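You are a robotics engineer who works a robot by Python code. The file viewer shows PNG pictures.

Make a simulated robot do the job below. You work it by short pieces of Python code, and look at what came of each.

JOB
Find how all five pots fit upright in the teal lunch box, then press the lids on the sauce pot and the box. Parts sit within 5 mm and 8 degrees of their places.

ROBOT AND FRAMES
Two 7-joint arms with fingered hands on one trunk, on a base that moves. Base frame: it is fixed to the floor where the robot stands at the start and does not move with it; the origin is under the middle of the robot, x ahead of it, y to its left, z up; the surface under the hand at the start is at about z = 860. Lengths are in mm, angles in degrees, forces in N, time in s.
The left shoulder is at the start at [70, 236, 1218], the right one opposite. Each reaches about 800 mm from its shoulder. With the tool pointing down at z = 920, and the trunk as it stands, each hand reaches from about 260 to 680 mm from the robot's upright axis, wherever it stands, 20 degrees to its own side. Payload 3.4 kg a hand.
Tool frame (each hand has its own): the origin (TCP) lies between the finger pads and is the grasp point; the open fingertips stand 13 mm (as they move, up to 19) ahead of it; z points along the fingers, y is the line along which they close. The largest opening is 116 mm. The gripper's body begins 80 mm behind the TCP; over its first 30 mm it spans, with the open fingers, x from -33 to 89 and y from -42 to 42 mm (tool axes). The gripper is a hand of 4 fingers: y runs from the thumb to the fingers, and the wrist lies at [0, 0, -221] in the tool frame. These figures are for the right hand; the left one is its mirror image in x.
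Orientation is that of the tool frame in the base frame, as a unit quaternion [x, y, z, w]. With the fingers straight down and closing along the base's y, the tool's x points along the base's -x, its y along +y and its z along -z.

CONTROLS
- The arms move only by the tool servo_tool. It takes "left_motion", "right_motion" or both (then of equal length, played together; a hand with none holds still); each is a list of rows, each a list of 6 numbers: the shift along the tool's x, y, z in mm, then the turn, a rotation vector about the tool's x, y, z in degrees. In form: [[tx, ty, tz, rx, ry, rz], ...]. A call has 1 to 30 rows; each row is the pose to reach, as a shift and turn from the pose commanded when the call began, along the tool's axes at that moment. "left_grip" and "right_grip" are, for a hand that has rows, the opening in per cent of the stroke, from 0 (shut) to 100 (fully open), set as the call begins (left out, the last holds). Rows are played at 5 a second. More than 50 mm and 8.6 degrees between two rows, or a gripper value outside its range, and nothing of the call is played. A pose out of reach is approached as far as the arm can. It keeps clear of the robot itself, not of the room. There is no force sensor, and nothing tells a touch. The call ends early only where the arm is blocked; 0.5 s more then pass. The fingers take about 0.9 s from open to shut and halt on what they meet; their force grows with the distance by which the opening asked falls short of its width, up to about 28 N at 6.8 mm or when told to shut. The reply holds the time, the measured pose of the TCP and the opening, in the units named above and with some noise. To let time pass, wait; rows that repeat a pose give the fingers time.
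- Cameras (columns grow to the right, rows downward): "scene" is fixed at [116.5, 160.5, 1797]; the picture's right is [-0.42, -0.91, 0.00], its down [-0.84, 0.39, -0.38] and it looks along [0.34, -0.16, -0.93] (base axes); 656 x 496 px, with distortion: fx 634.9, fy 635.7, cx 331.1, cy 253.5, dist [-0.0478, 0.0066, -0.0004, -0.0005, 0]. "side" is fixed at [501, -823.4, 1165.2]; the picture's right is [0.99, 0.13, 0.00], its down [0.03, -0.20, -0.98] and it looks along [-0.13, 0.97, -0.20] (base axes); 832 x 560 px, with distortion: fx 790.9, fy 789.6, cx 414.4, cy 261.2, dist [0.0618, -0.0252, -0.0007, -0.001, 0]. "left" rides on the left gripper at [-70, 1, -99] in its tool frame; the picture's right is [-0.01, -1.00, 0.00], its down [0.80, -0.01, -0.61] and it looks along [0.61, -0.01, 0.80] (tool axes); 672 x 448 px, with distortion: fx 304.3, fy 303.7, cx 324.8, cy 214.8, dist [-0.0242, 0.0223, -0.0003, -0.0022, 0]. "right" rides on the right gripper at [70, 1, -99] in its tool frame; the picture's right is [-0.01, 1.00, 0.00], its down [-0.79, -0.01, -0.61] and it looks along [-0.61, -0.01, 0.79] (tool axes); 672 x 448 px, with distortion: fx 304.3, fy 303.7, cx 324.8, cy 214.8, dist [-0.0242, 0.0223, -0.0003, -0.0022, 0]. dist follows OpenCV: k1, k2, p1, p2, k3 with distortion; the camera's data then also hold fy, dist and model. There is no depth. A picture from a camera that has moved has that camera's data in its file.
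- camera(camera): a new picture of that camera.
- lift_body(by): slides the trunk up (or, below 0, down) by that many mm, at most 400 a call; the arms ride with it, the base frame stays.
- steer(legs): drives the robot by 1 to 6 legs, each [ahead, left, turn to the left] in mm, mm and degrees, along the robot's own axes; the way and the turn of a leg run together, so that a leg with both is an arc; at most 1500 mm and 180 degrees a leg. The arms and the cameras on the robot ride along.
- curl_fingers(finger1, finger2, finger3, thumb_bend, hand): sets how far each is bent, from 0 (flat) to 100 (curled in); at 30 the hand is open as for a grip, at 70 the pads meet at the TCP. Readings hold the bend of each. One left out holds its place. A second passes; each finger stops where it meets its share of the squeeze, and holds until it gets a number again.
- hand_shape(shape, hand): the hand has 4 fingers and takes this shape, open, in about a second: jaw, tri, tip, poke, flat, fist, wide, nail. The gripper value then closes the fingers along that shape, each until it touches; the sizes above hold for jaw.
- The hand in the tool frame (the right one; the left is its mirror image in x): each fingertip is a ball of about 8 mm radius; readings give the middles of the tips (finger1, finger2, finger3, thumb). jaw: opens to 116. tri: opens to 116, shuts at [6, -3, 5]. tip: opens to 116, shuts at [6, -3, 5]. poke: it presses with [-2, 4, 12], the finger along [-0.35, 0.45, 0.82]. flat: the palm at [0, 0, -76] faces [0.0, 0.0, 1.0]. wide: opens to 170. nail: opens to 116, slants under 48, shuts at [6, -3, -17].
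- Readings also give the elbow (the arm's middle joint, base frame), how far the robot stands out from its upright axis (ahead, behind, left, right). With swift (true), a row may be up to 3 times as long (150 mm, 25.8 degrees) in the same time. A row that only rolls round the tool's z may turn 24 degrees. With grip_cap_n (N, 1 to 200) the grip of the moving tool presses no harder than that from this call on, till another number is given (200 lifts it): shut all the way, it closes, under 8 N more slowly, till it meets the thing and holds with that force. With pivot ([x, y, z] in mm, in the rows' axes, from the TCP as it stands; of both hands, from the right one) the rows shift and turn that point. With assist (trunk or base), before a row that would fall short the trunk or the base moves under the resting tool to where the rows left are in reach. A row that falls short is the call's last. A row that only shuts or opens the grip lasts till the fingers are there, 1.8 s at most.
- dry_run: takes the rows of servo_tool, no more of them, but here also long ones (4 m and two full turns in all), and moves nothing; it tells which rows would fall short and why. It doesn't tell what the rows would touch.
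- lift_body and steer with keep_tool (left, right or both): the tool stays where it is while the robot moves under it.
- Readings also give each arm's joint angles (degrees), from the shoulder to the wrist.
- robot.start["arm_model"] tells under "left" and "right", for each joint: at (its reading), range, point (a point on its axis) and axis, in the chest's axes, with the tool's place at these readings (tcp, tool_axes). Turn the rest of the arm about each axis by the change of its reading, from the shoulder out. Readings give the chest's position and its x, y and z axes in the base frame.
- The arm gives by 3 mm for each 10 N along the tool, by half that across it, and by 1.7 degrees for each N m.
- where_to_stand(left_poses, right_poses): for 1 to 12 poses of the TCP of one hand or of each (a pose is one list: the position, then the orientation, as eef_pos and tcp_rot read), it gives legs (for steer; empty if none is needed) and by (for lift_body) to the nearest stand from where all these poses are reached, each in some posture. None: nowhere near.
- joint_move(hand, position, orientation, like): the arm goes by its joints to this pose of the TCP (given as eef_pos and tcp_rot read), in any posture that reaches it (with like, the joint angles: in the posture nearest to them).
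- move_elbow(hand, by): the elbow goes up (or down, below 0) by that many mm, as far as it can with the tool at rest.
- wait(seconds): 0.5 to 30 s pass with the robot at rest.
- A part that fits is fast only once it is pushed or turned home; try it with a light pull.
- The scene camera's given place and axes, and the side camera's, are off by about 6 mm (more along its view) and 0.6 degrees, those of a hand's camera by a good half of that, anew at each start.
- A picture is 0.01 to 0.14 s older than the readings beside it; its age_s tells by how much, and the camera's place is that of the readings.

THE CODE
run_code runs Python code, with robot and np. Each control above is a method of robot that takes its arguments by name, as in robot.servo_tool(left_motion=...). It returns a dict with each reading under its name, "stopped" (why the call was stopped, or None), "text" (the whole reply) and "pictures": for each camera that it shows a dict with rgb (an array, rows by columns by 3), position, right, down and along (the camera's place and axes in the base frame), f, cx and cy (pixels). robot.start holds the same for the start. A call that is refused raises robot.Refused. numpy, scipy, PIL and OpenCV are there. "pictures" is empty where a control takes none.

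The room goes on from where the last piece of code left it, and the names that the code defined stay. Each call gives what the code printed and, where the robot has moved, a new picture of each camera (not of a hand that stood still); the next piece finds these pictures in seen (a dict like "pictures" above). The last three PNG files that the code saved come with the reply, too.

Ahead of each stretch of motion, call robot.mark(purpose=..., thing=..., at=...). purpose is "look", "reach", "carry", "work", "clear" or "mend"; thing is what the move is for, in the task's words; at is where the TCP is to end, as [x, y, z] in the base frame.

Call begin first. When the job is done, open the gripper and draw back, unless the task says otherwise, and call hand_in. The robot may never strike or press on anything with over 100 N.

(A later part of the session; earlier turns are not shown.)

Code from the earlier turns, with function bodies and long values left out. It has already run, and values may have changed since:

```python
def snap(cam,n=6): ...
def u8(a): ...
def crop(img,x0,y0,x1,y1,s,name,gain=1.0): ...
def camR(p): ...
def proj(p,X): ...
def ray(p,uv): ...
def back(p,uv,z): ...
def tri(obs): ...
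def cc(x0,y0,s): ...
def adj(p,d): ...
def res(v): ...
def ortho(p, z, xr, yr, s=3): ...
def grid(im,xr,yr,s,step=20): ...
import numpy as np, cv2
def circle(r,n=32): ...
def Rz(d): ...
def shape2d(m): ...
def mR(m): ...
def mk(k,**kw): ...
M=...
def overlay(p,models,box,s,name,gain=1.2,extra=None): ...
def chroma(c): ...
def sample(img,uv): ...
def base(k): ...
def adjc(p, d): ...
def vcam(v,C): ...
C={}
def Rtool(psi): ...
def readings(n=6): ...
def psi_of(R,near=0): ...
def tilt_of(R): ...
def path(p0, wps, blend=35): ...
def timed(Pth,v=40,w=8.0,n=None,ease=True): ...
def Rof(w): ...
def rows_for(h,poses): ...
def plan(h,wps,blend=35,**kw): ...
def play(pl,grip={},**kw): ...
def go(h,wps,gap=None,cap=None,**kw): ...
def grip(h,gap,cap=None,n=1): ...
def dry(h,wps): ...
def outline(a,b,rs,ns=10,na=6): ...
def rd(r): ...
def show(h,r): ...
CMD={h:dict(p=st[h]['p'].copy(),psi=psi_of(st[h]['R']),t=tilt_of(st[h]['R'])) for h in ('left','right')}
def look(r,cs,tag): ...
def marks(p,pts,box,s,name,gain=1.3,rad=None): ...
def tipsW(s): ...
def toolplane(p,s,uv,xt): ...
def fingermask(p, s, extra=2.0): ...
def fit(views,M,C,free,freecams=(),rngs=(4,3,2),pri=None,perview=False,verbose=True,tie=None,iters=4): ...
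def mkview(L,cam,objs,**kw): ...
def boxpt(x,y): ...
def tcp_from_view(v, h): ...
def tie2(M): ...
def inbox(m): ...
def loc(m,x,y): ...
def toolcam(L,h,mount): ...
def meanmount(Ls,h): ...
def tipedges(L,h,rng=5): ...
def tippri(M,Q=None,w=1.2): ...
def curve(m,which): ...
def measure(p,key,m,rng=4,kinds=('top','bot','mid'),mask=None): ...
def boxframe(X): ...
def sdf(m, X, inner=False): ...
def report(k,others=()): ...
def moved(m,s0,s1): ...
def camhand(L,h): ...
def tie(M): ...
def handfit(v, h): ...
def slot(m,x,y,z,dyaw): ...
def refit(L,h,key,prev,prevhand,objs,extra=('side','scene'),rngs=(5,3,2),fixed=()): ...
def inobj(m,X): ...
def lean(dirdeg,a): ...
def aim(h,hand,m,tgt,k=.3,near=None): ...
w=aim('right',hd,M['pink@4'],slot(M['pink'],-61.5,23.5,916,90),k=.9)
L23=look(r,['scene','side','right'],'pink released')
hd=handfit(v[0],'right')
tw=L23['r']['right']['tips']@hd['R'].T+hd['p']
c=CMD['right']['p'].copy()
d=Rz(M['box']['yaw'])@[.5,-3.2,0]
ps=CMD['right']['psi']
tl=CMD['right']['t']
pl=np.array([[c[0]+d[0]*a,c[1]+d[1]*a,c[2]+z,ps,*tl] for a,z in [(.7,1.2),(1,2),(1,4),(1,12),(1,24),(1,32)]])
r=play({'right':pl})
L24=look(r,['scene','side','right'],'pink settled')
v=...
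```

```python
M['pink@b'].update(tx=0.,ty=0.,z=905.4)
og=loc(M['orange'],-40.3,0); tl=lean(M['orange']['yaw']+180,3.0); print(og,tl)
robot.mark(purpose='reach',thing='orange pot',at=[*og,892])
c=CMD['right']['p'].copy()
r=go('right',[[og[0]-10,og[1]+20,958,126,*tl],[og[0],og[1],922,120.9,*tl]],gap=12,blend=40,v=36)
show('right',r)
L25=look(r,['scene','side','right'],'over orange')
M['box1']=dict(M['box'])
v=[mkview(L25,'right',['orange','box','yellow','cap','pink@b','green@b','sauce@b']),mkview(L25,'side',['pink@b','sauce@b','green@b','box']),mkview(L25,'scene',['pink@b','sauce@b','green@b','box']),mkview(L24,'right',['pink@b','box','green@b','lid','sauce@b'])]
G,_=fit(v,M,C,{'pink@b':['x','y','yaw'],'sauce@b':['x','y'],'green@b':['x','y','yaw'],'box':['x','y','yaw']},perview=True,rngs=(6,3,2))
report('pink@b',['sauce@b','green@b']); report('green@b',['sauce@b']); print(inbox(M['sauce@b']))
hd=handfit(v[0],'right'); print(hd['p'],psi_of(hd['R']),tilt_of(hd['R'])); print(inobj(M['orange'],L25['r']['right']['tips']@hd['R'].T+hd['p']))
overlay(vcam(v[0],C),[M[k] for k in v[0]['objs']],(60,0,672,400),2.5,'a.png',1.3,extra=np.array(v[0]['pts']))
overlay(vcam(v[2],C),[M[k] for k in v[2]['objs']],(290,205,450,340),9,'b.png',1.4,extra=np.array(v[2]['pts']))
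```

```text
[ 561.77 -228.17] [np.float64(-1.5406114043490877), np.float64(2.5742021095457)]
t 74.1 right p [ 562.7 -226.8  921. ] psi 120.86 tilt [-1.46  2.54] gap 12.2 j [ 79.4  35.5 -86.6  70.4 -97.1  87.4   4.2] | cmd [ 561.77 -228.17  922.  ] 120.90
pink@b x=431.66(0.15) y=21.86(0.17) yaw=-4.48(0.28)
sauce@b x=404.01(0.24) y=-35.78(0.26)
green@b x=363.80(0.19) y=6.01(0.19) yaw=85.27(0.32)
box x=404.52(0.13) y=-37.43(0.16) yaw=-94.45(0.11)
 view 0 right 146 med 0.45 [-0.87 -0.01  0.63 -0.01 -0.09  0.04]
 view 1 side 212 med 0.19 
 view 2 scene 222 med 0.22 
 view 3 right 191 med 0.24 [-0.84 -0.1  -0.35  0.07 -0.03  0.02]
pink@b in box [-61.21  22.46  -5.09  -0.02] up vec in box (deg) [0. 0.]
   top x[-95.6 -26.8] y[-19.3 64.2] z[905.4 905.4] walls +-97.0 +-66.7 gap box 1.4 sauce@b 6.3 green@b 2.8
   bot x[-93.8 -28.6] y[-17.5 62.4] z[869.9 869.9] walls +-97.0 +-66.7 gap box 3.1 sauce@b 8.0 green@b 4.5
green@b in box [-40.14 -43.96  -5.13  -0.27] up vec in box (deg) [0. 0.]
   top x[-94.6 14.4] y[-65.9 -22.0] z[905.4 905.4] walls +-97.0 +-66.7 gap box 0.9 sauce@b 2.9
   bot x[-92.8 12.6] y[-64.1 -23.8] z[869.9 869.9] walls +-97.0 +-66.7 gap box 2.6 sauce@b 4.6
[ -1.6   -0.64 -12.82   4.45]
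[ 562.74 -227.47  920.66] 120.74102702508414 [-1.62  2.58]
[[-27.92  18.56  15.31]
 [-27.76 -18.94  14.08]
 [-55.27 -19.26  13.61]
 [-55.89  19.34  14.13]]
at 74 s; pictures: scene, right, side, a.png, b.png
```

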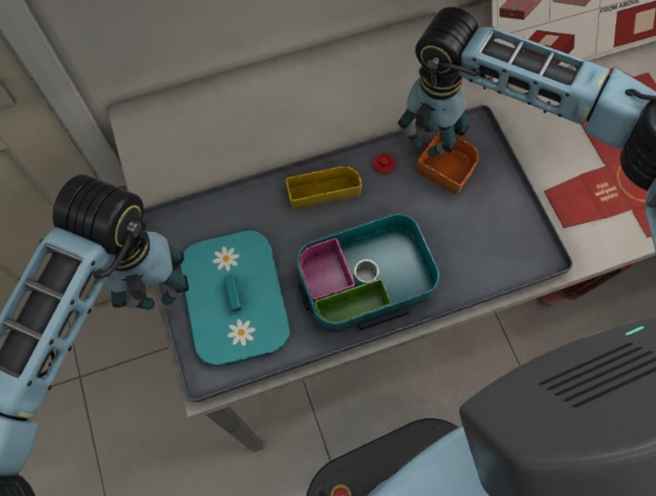

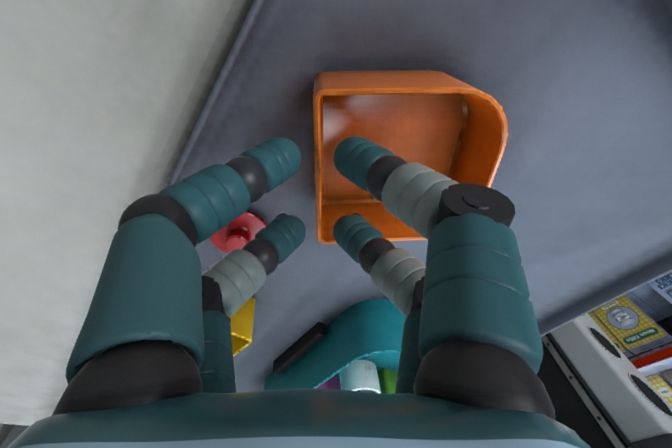

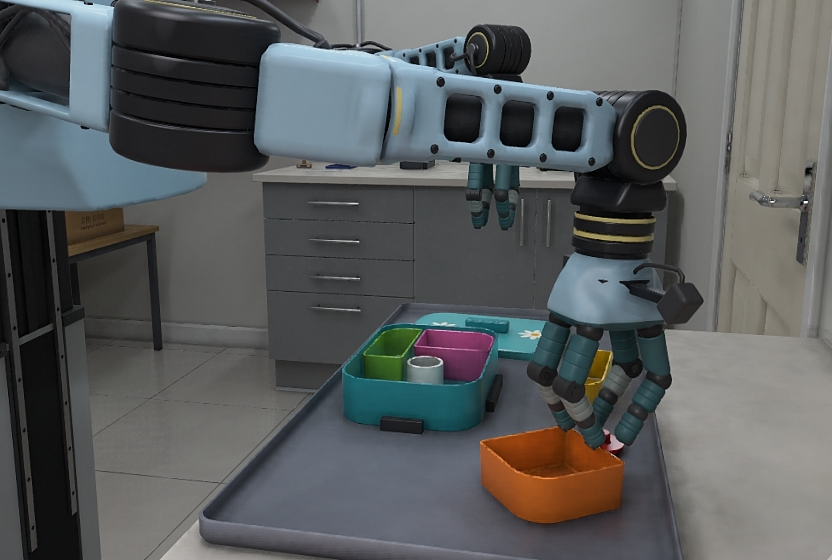

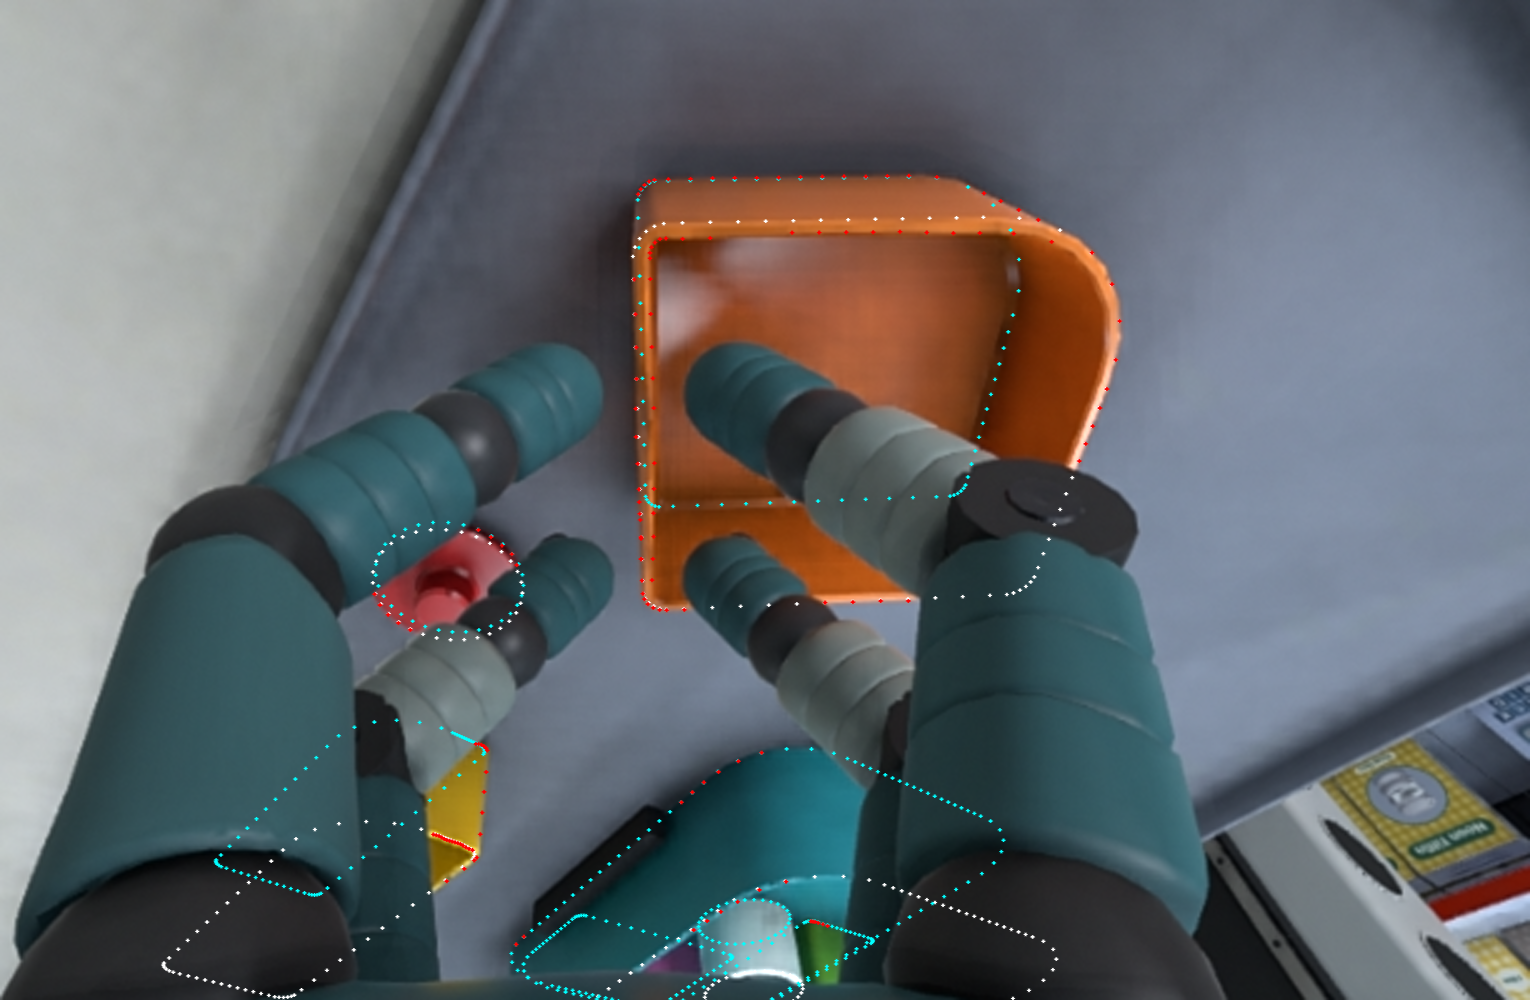

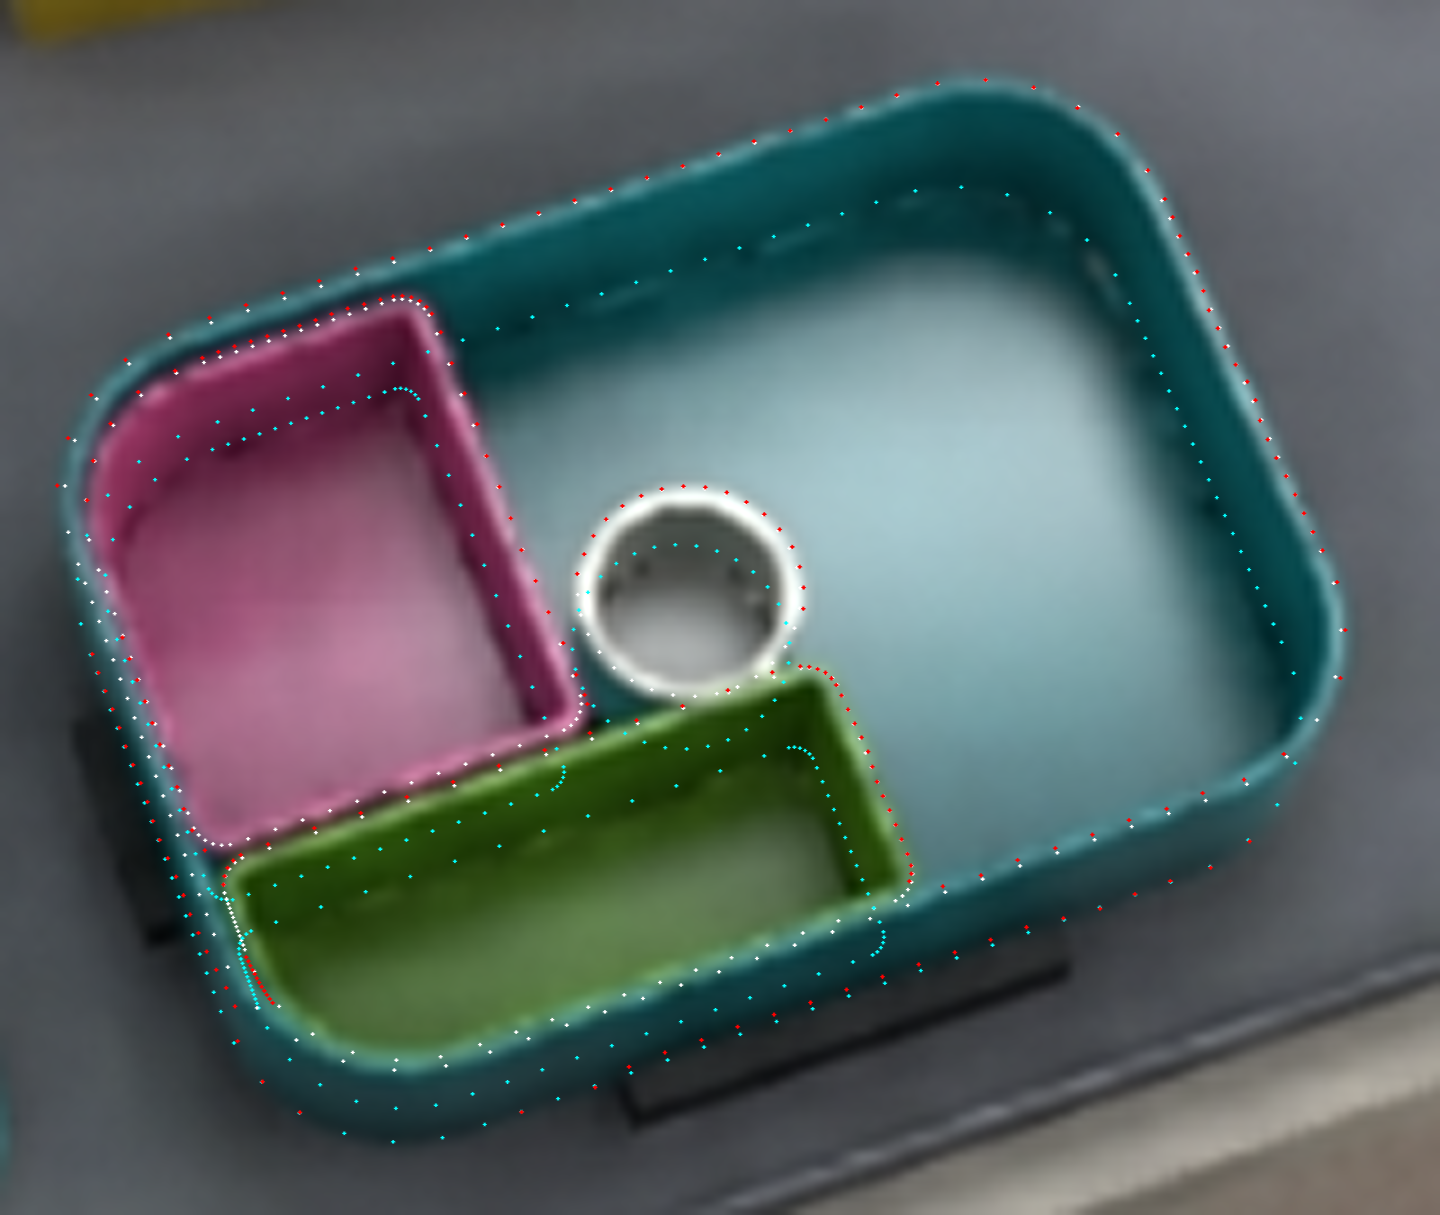

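```python
c=CMD['right']['p'].copy(); d=Rz(M['orange']['yaw'])@[1.3,0,0]; tl=CMD['right']['t'].copy()
r=go('right',[[c[0]+d[0],c[1]+d[1],894.5,121.0,*tl]],v=9)
show('right',r)
r=grip('right',0,cap=200,n=3)
show('right',r); print(r['right_fingertips'])
TP=boxpt(56,17)
robot.mark(purpose='carry',thing='orange pot',at=[*TP,898])
c=CMD['right']['p'].copy()
r=go('right',[[c[0],c[1],906,121,*tl]],v=5)
show('right',r); print(r['right_fingertips'])
L26=look(r,['side','right'],'orange lifted')
M['orange@1']=dict(M['orange'],z=M['orange']['z']+11.5,tx=0.,ty=0.)
v=[mkview(L26,'right',['orange@1','box','yellow','cap']),mkview(L26,'side',['orange@1'])]
G,_=fit(v,M,C,{'orange@1':['x','y','z','yaw','tx','ty']},perview=True,rngs=(8,4,2))
hd=handfit(v[0],'right'); print(inobj(M['orange@1'],L26['r']['right']['tips']@hd['R'].T+hd['p']))
overlay(vcam(v[0],C),[M['orange@1']],(220,50,600,330),4,'a.png',1.3,extra=np.array(v[0]['pts']))
overlay(vcam(v[1],C),[M['orange@1']],(470,380,650,530),8,'b.png',1.3,extra=np.array(v[1]['pts']))
```

```text
t 75.5 right p [ 560.4 -227.9  895.1] psi 120.86 tilt [-1.46  2.54] gap 12.2 j [ 77.7  35.  -88.9  69.4 -97.3  83.8   4. ] | cmd [ 560.66 -228.84  894.5 ] 121.00
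t 76.9 right p [ 560.4 -227.9  895. ] psi 120.86 tilt [-1.46  2.54] gap 0.9 j [ 77.7  35.1 -88.8  69.4 -97.3  83.8   4. ] | cmd [ 560.66 -228.84  894.5 ] 121.00
[[19.0, 6.9, 4.5], [-19.6, 6.3, 3.2], [-19.1, -6.0, 3.6], [18.5, -4.7, 3.4]]
t 78.1 right p [ 559.  -227.5  906.1] psi 120.86 tilt [-1.46  2.54] gap 1.0 j [ 78.8  35.7 -88.4  70.7 -96.9  85.1   4.5] | cmd [ 560.66 -228.84  906.  ] 121.00
[[19.0, 6.9, 4.5], [-19.6, 6.3, 3.2], [-19.1, -6.0, 3.6], [18.5, -4.7, 3.4]]
orange@1 x=524.69(0.15) y=-249.17(0.49) z=914.42(0.25) yaw=-149.95(0.20) tx=0.00(0.17) ty=-1.18(0.17)
 view 0 right 99 med 0.25 [-0.43  0.14  0.43  0.04 -0.09  0.05]
 view 1 side 96 med 0.12 
[[-33.82  17.92 -12.74]
 [-34.08 -20.67 -11.08]
 [-46.33 -20.31 -12.34]
 [-45.46  17.3  -12.44]]
at 78 s; pictures: scene, right, side, a.png, b.png
```

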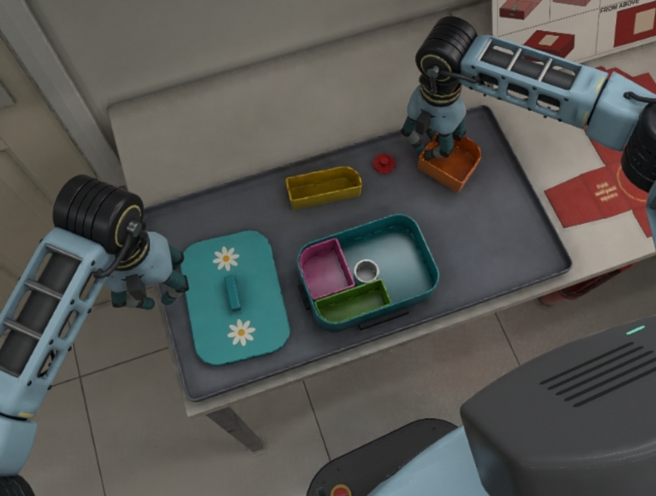

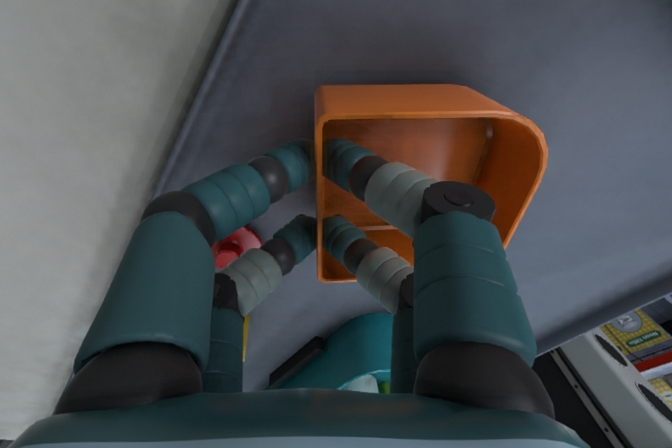

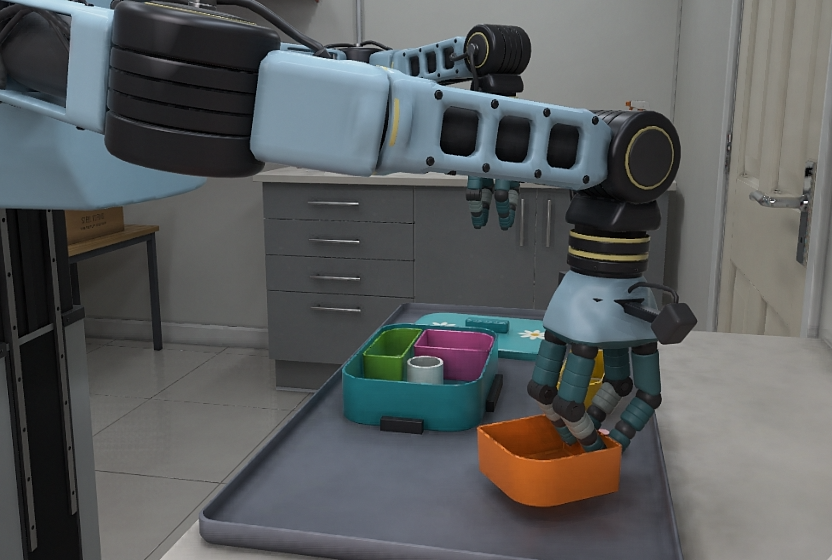

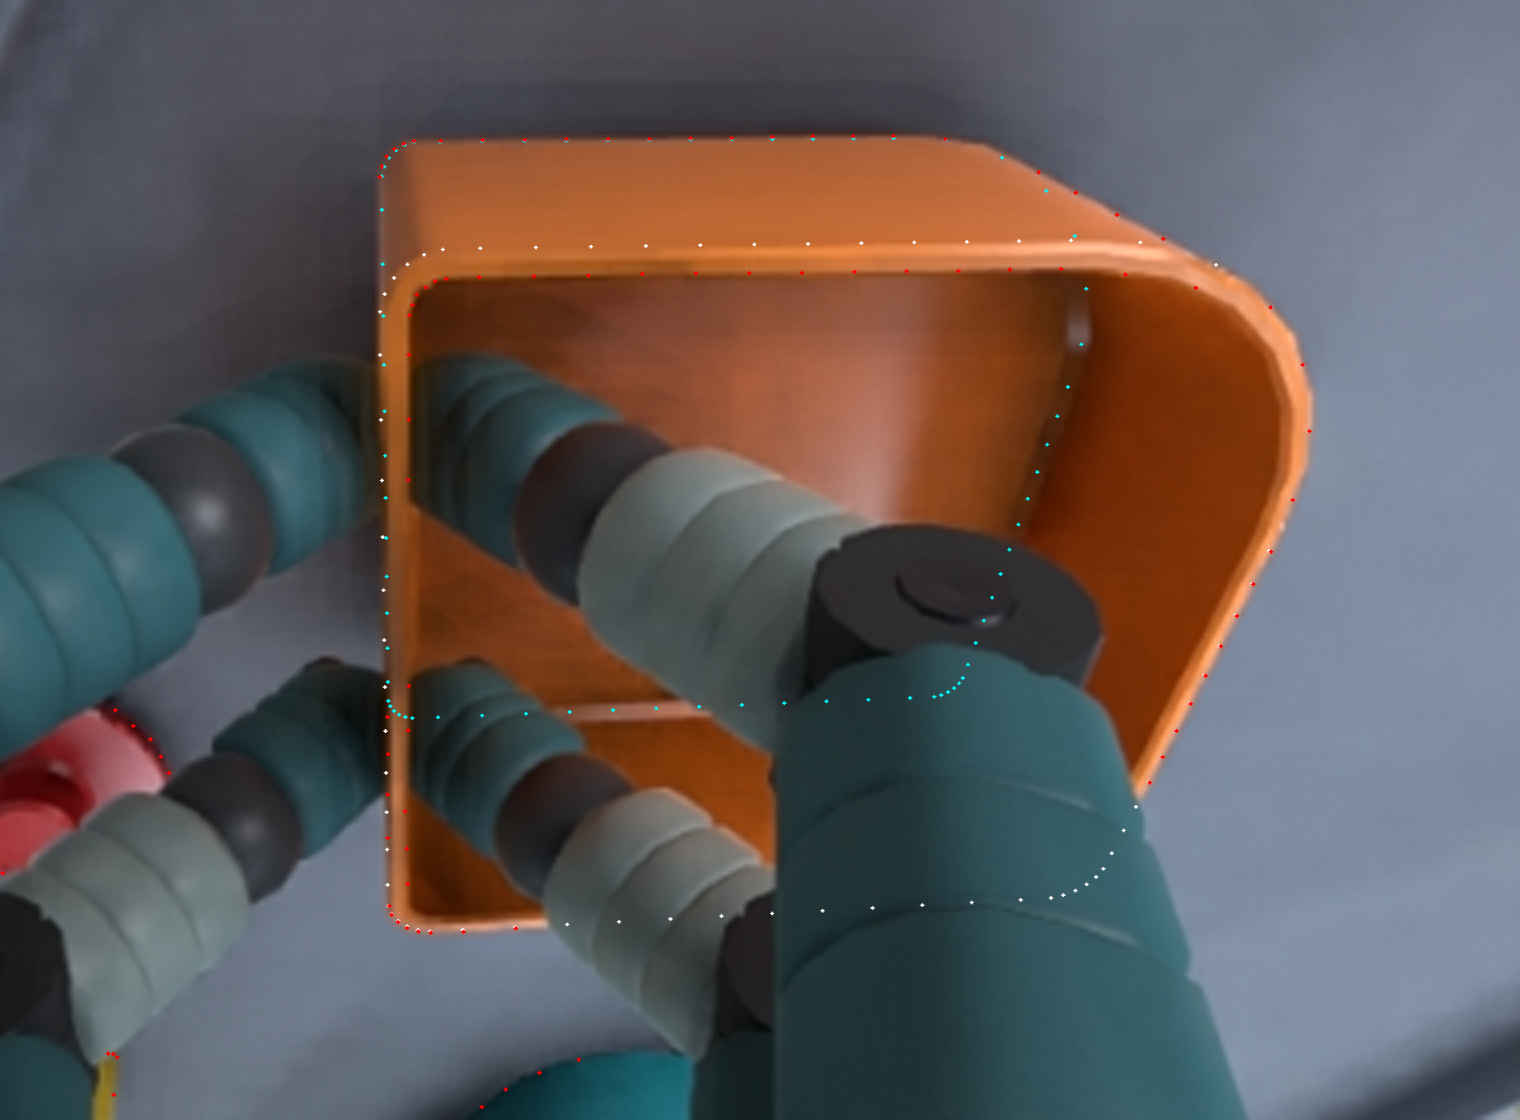

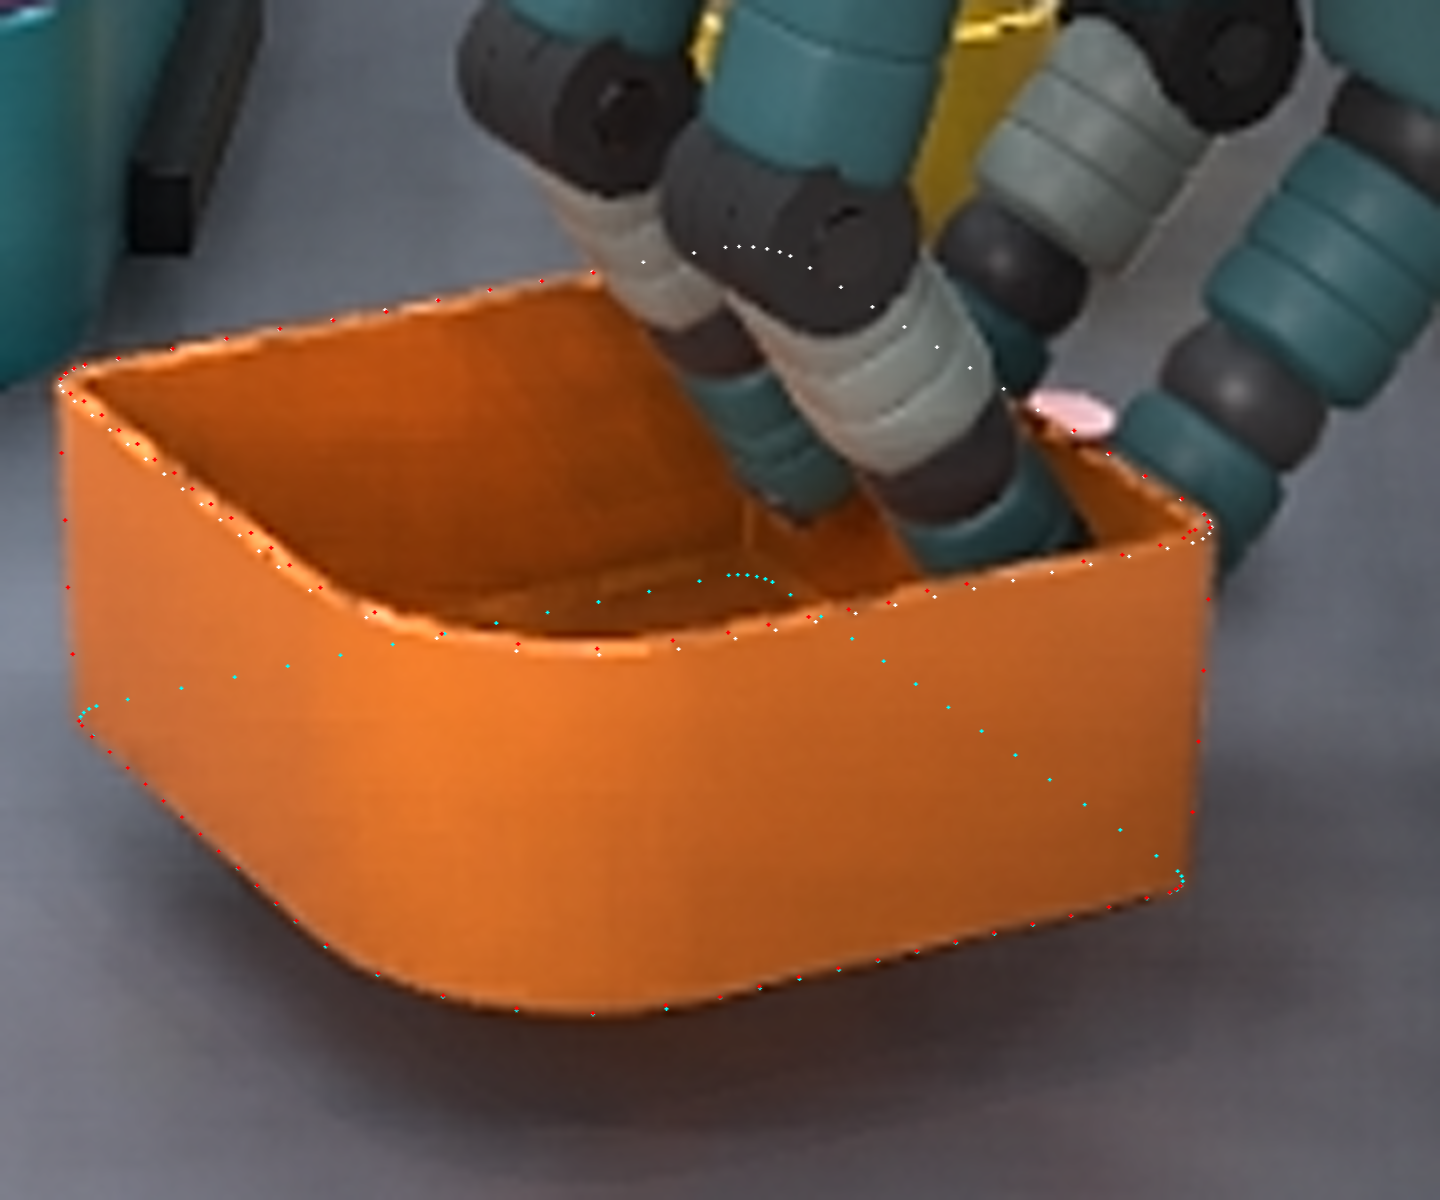

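```python
w=aim('right',hd,M['orange@1'],slot(M['orange'],56.3,-22.5,954,-90),k=0,near=85); w[0]+=1.2; w[1]-=1.2; print(np.round(w,2))
c=CMD['right']['p'].copy()
w1=[c[0],c[1],960,118,*CMD['right']['t']]; w2=list(w); w2[2]=960; w2[3]+=1
pl=plan('right',[w1,w2,w],blend=25,v=28); print(len(pl))
r=play({'right':pl})
show('right',r)
L27=look(r,['scene','side','right'],'orange over place')
v=refit(L27,'right','orange@2','orange@1',hd,['box','green@b','pink@b','sauce@b','yellow'],rngs=(7,4,2))
hd=handfit(v[0],'right'); print(hd['p'],psi_of(hd['R']),tilt_of(hd['R'])); print(inobj(M['orange@2'],L27['r']['right']['tips']@hd['R'].T+hd['p']))
report('orange@2',['sauce@b','green@b'])
overlay(vcam(v[0],C),[M[k] for k in v[0]['objs']],(60,0,620,400),2.7,'a.png',1.3,extra=np.array(v[0]['pts']))
overlay(vcam(v[1],C),[M['orange@2'],M['box']],(325,290,510,440),8,'b.png',1.3,extra=np.array(v[1]['pts']))
```

```text
[419.68 -95.07 945.47  86.18   0.85   3.92]
11
t 80.9 right p [418.6 -91.9 945.7] psi 86.33 tilt [0.77 3.87] gap 1.0 j [ 80.   36.1 -87.7 107.2 -95.   89.5  74.6] | cmd [419.68 -95.07 945.47] 86.18
orange@2 x=377.56(0.16) y=-91.83(0.13) z=953.96(0.14) yaw=175.86(0.19) tx=0.05(0.18) ty=-0.33(0.19)
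 view 0 right 272 med 0.35 [ 0.64 -0.99  0.08  0.07 -0.2  -0.  ]
 view 1 side 80 med 0.12 
 view 2 scene 77 med 0.35 
[418.39 -93.92 946.08] 86.2860266800698 [0.67 3.67]
[[-33.77  18.18 -12.24]
 [-33.82 -19.72 -11.62]
 [-46.42 -20.01 -12.01]
 [-45.41  17.6  -11.96]]
orange@2 in box [ 56.33 -22.64  43.47   0.32] up vec in box (deg) [ 0.07 -0.32]
   top x[16.9 95.7] y[-64.7 19.4] z[953.7 954.2] walls +-97.0 +-66.7 gap box 1.3 sauce@b -0.5 green@b 2.7
   bot x[18.6 93.9] y[-62.7 17.8] z[918.3 918.8] walls +-97.0 +-66.7 gap box 3.1 sauce@b 1.2 green@b 4.4
at 81 s; pictures: scene, right, side, a.png, b.png
```

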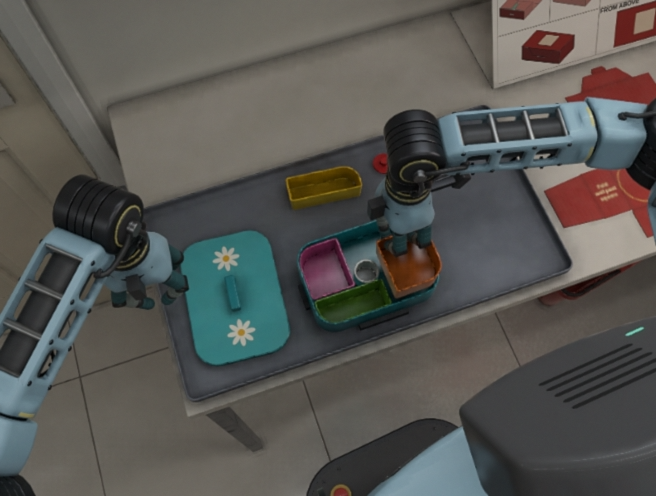

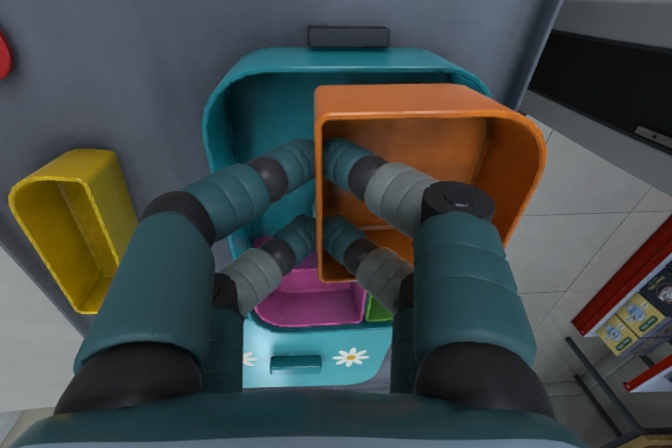

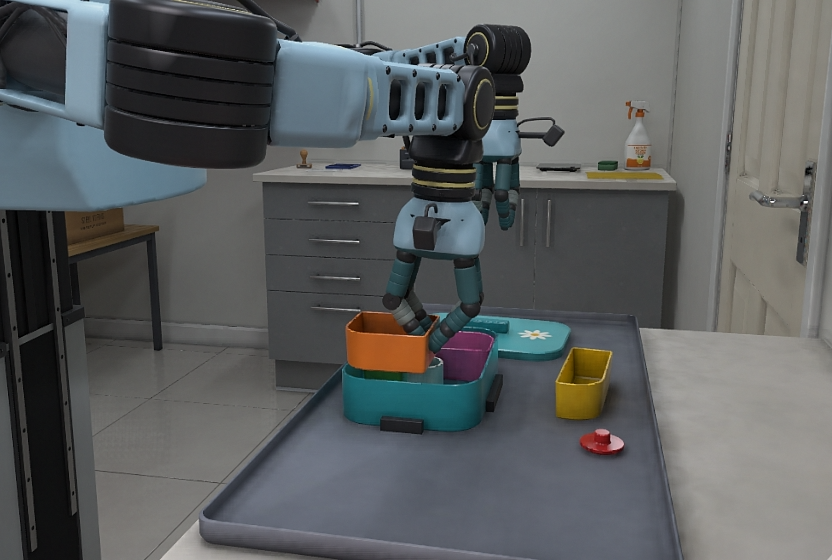

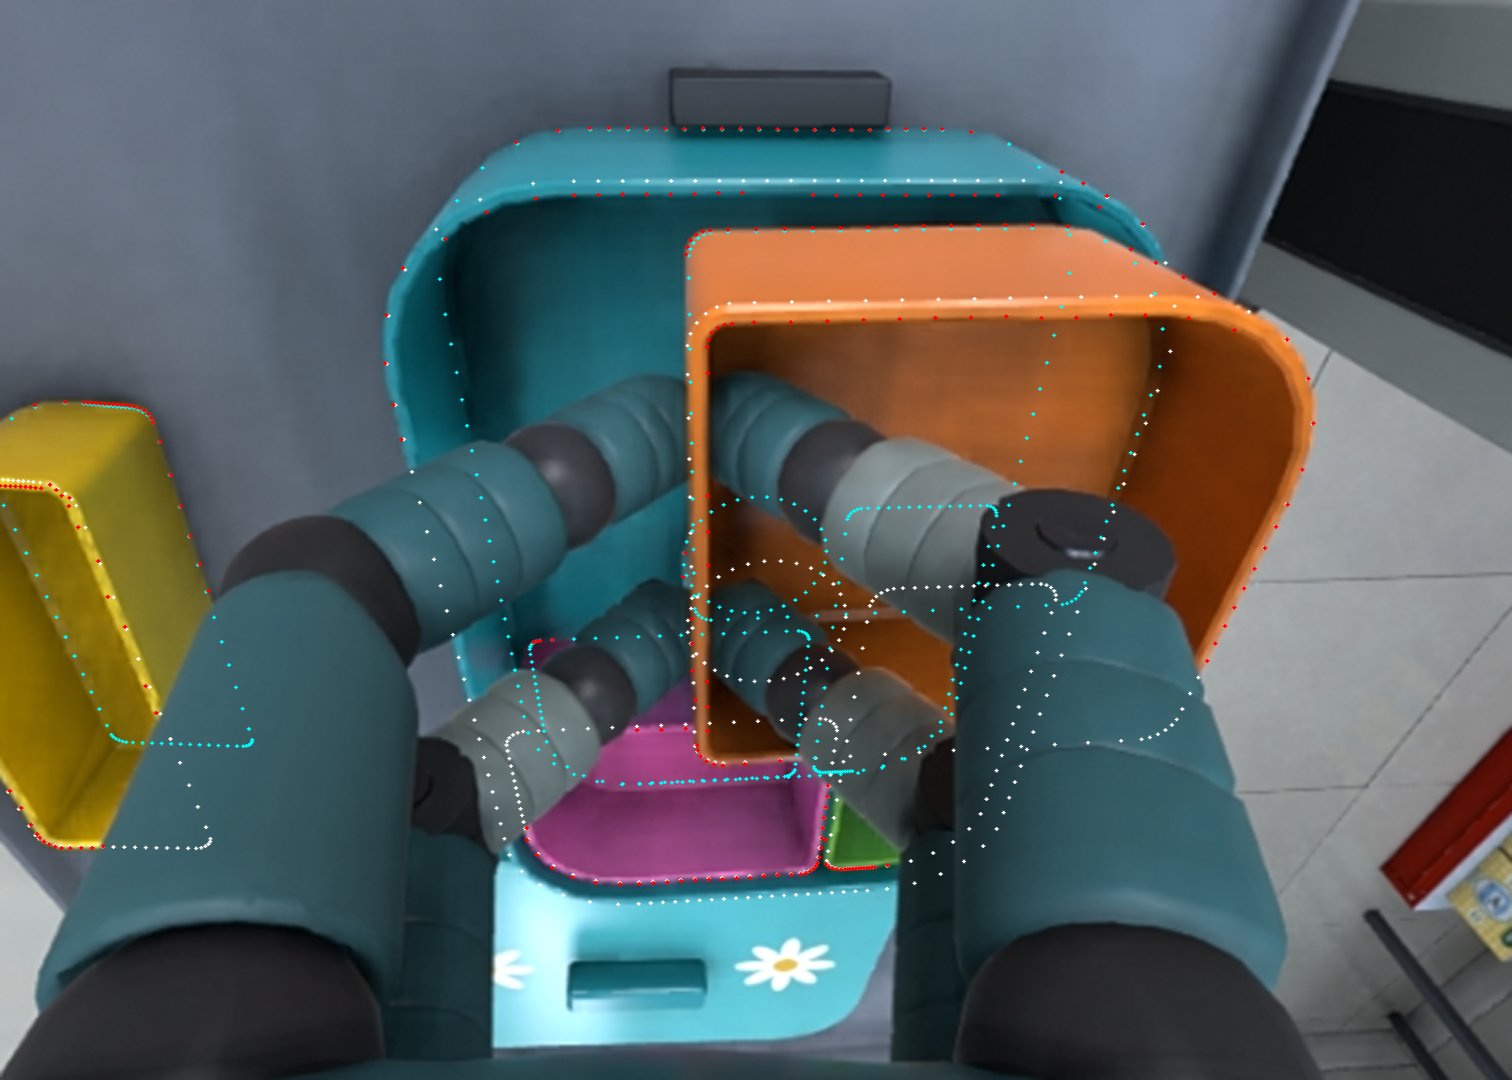

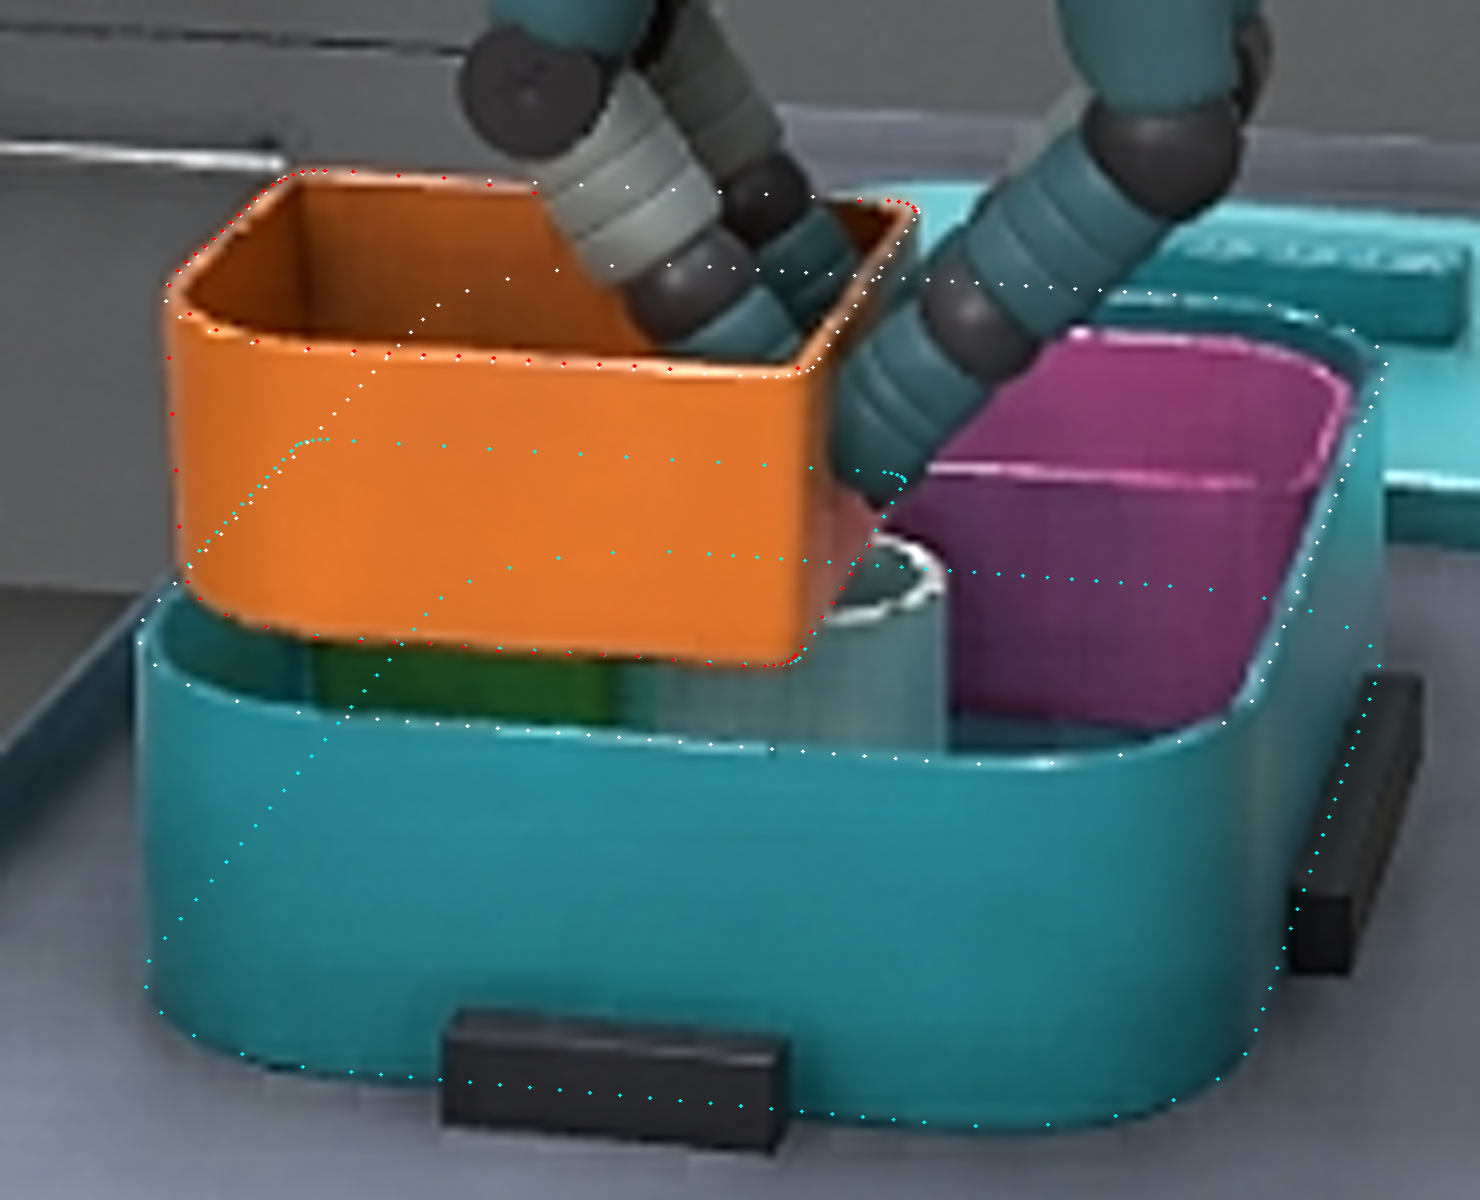

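```python
w=aim('right',hd,M['orange@2'],slot(M['orange'],57.1,-22.8,936.5,-90),k=.8); print(np.round(w,2))
mid=list(w); mid[2]=CMD['right']['p'][2]-4
r=go('right',[mid,w],v=7,blend=3)
show('right',r)
L28=look(r,['scene','side','right'],'orange entering')
v=refit(L28,'right','orange@3','orange@2',hd,['box','green@b','pink@b','yellow'],rngs=(6,4,2))
hd=handfit(v[0],'right'); print(hd['p'],psi_of(hd['R']),tilt_of(hd['R']))
report('orange@3',['sauce@b','green@b'])
overlay(vcam(v[0],C),[M[k] for k in v[0]['objs']],(60,0,620,400),2.7,'a.png',1.3,extra=np.array(v[0]['pts']))
overlay(vcam(v[2],C),[M['orange@3'],M['sauce@b'],M['box']],(330,205,450,320),10,'b.png',1.4,extra=np.array(v[2]['pts']))
```

```text
[419.15 -95.83 927.9   85.97   0.65   4.  ]
t 82.5 right p [417.3 -94.  927.5] psi 85.93 tilt [0.71 3.95] gap 1.0 j [ 78.3  36.2 -88.9 107.1 -97.   87.7  74.9] | cmd [419.15 -95.83 927.9 ] 85.97
orange@3 x=375.66(0.15) y=-92.14(0.14) z=936.15(0.17) yaw=175.44(0.19) tx=0.15(0.19) ty=-0.40(0.20)
 view 0 right 245 med 0.31 [ 0.36  0.16 -0.41  0.07 -0.23  0.03]
 view 1 side 46 med 0.13 
 view 2 scene 58 med 0.31 
[416.47 -94.58 928.13] 85.80613863091801 [0.68 3.73]
orange@3 in box [ 56.79 -24.52  25.65  -0.1 ] up vec in box (deg) [ 0.18 -0.39]
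   top x[17.4 96.1] y[-66.4 17.4] z[935.8 936.5] walls +-97.0 +-66.7 gap box -0.2 sauce@b 0.3 green@b 3.1
   bot x[19.1 94.3] y[-64.4 15.9] z[900.4 901.1] walls +-97.0 +-66.7 gap box 1.8 sauce@b 1.9 green@b 4.8
at 82 s; pictures: scene, right, side, a.png, b.png
```

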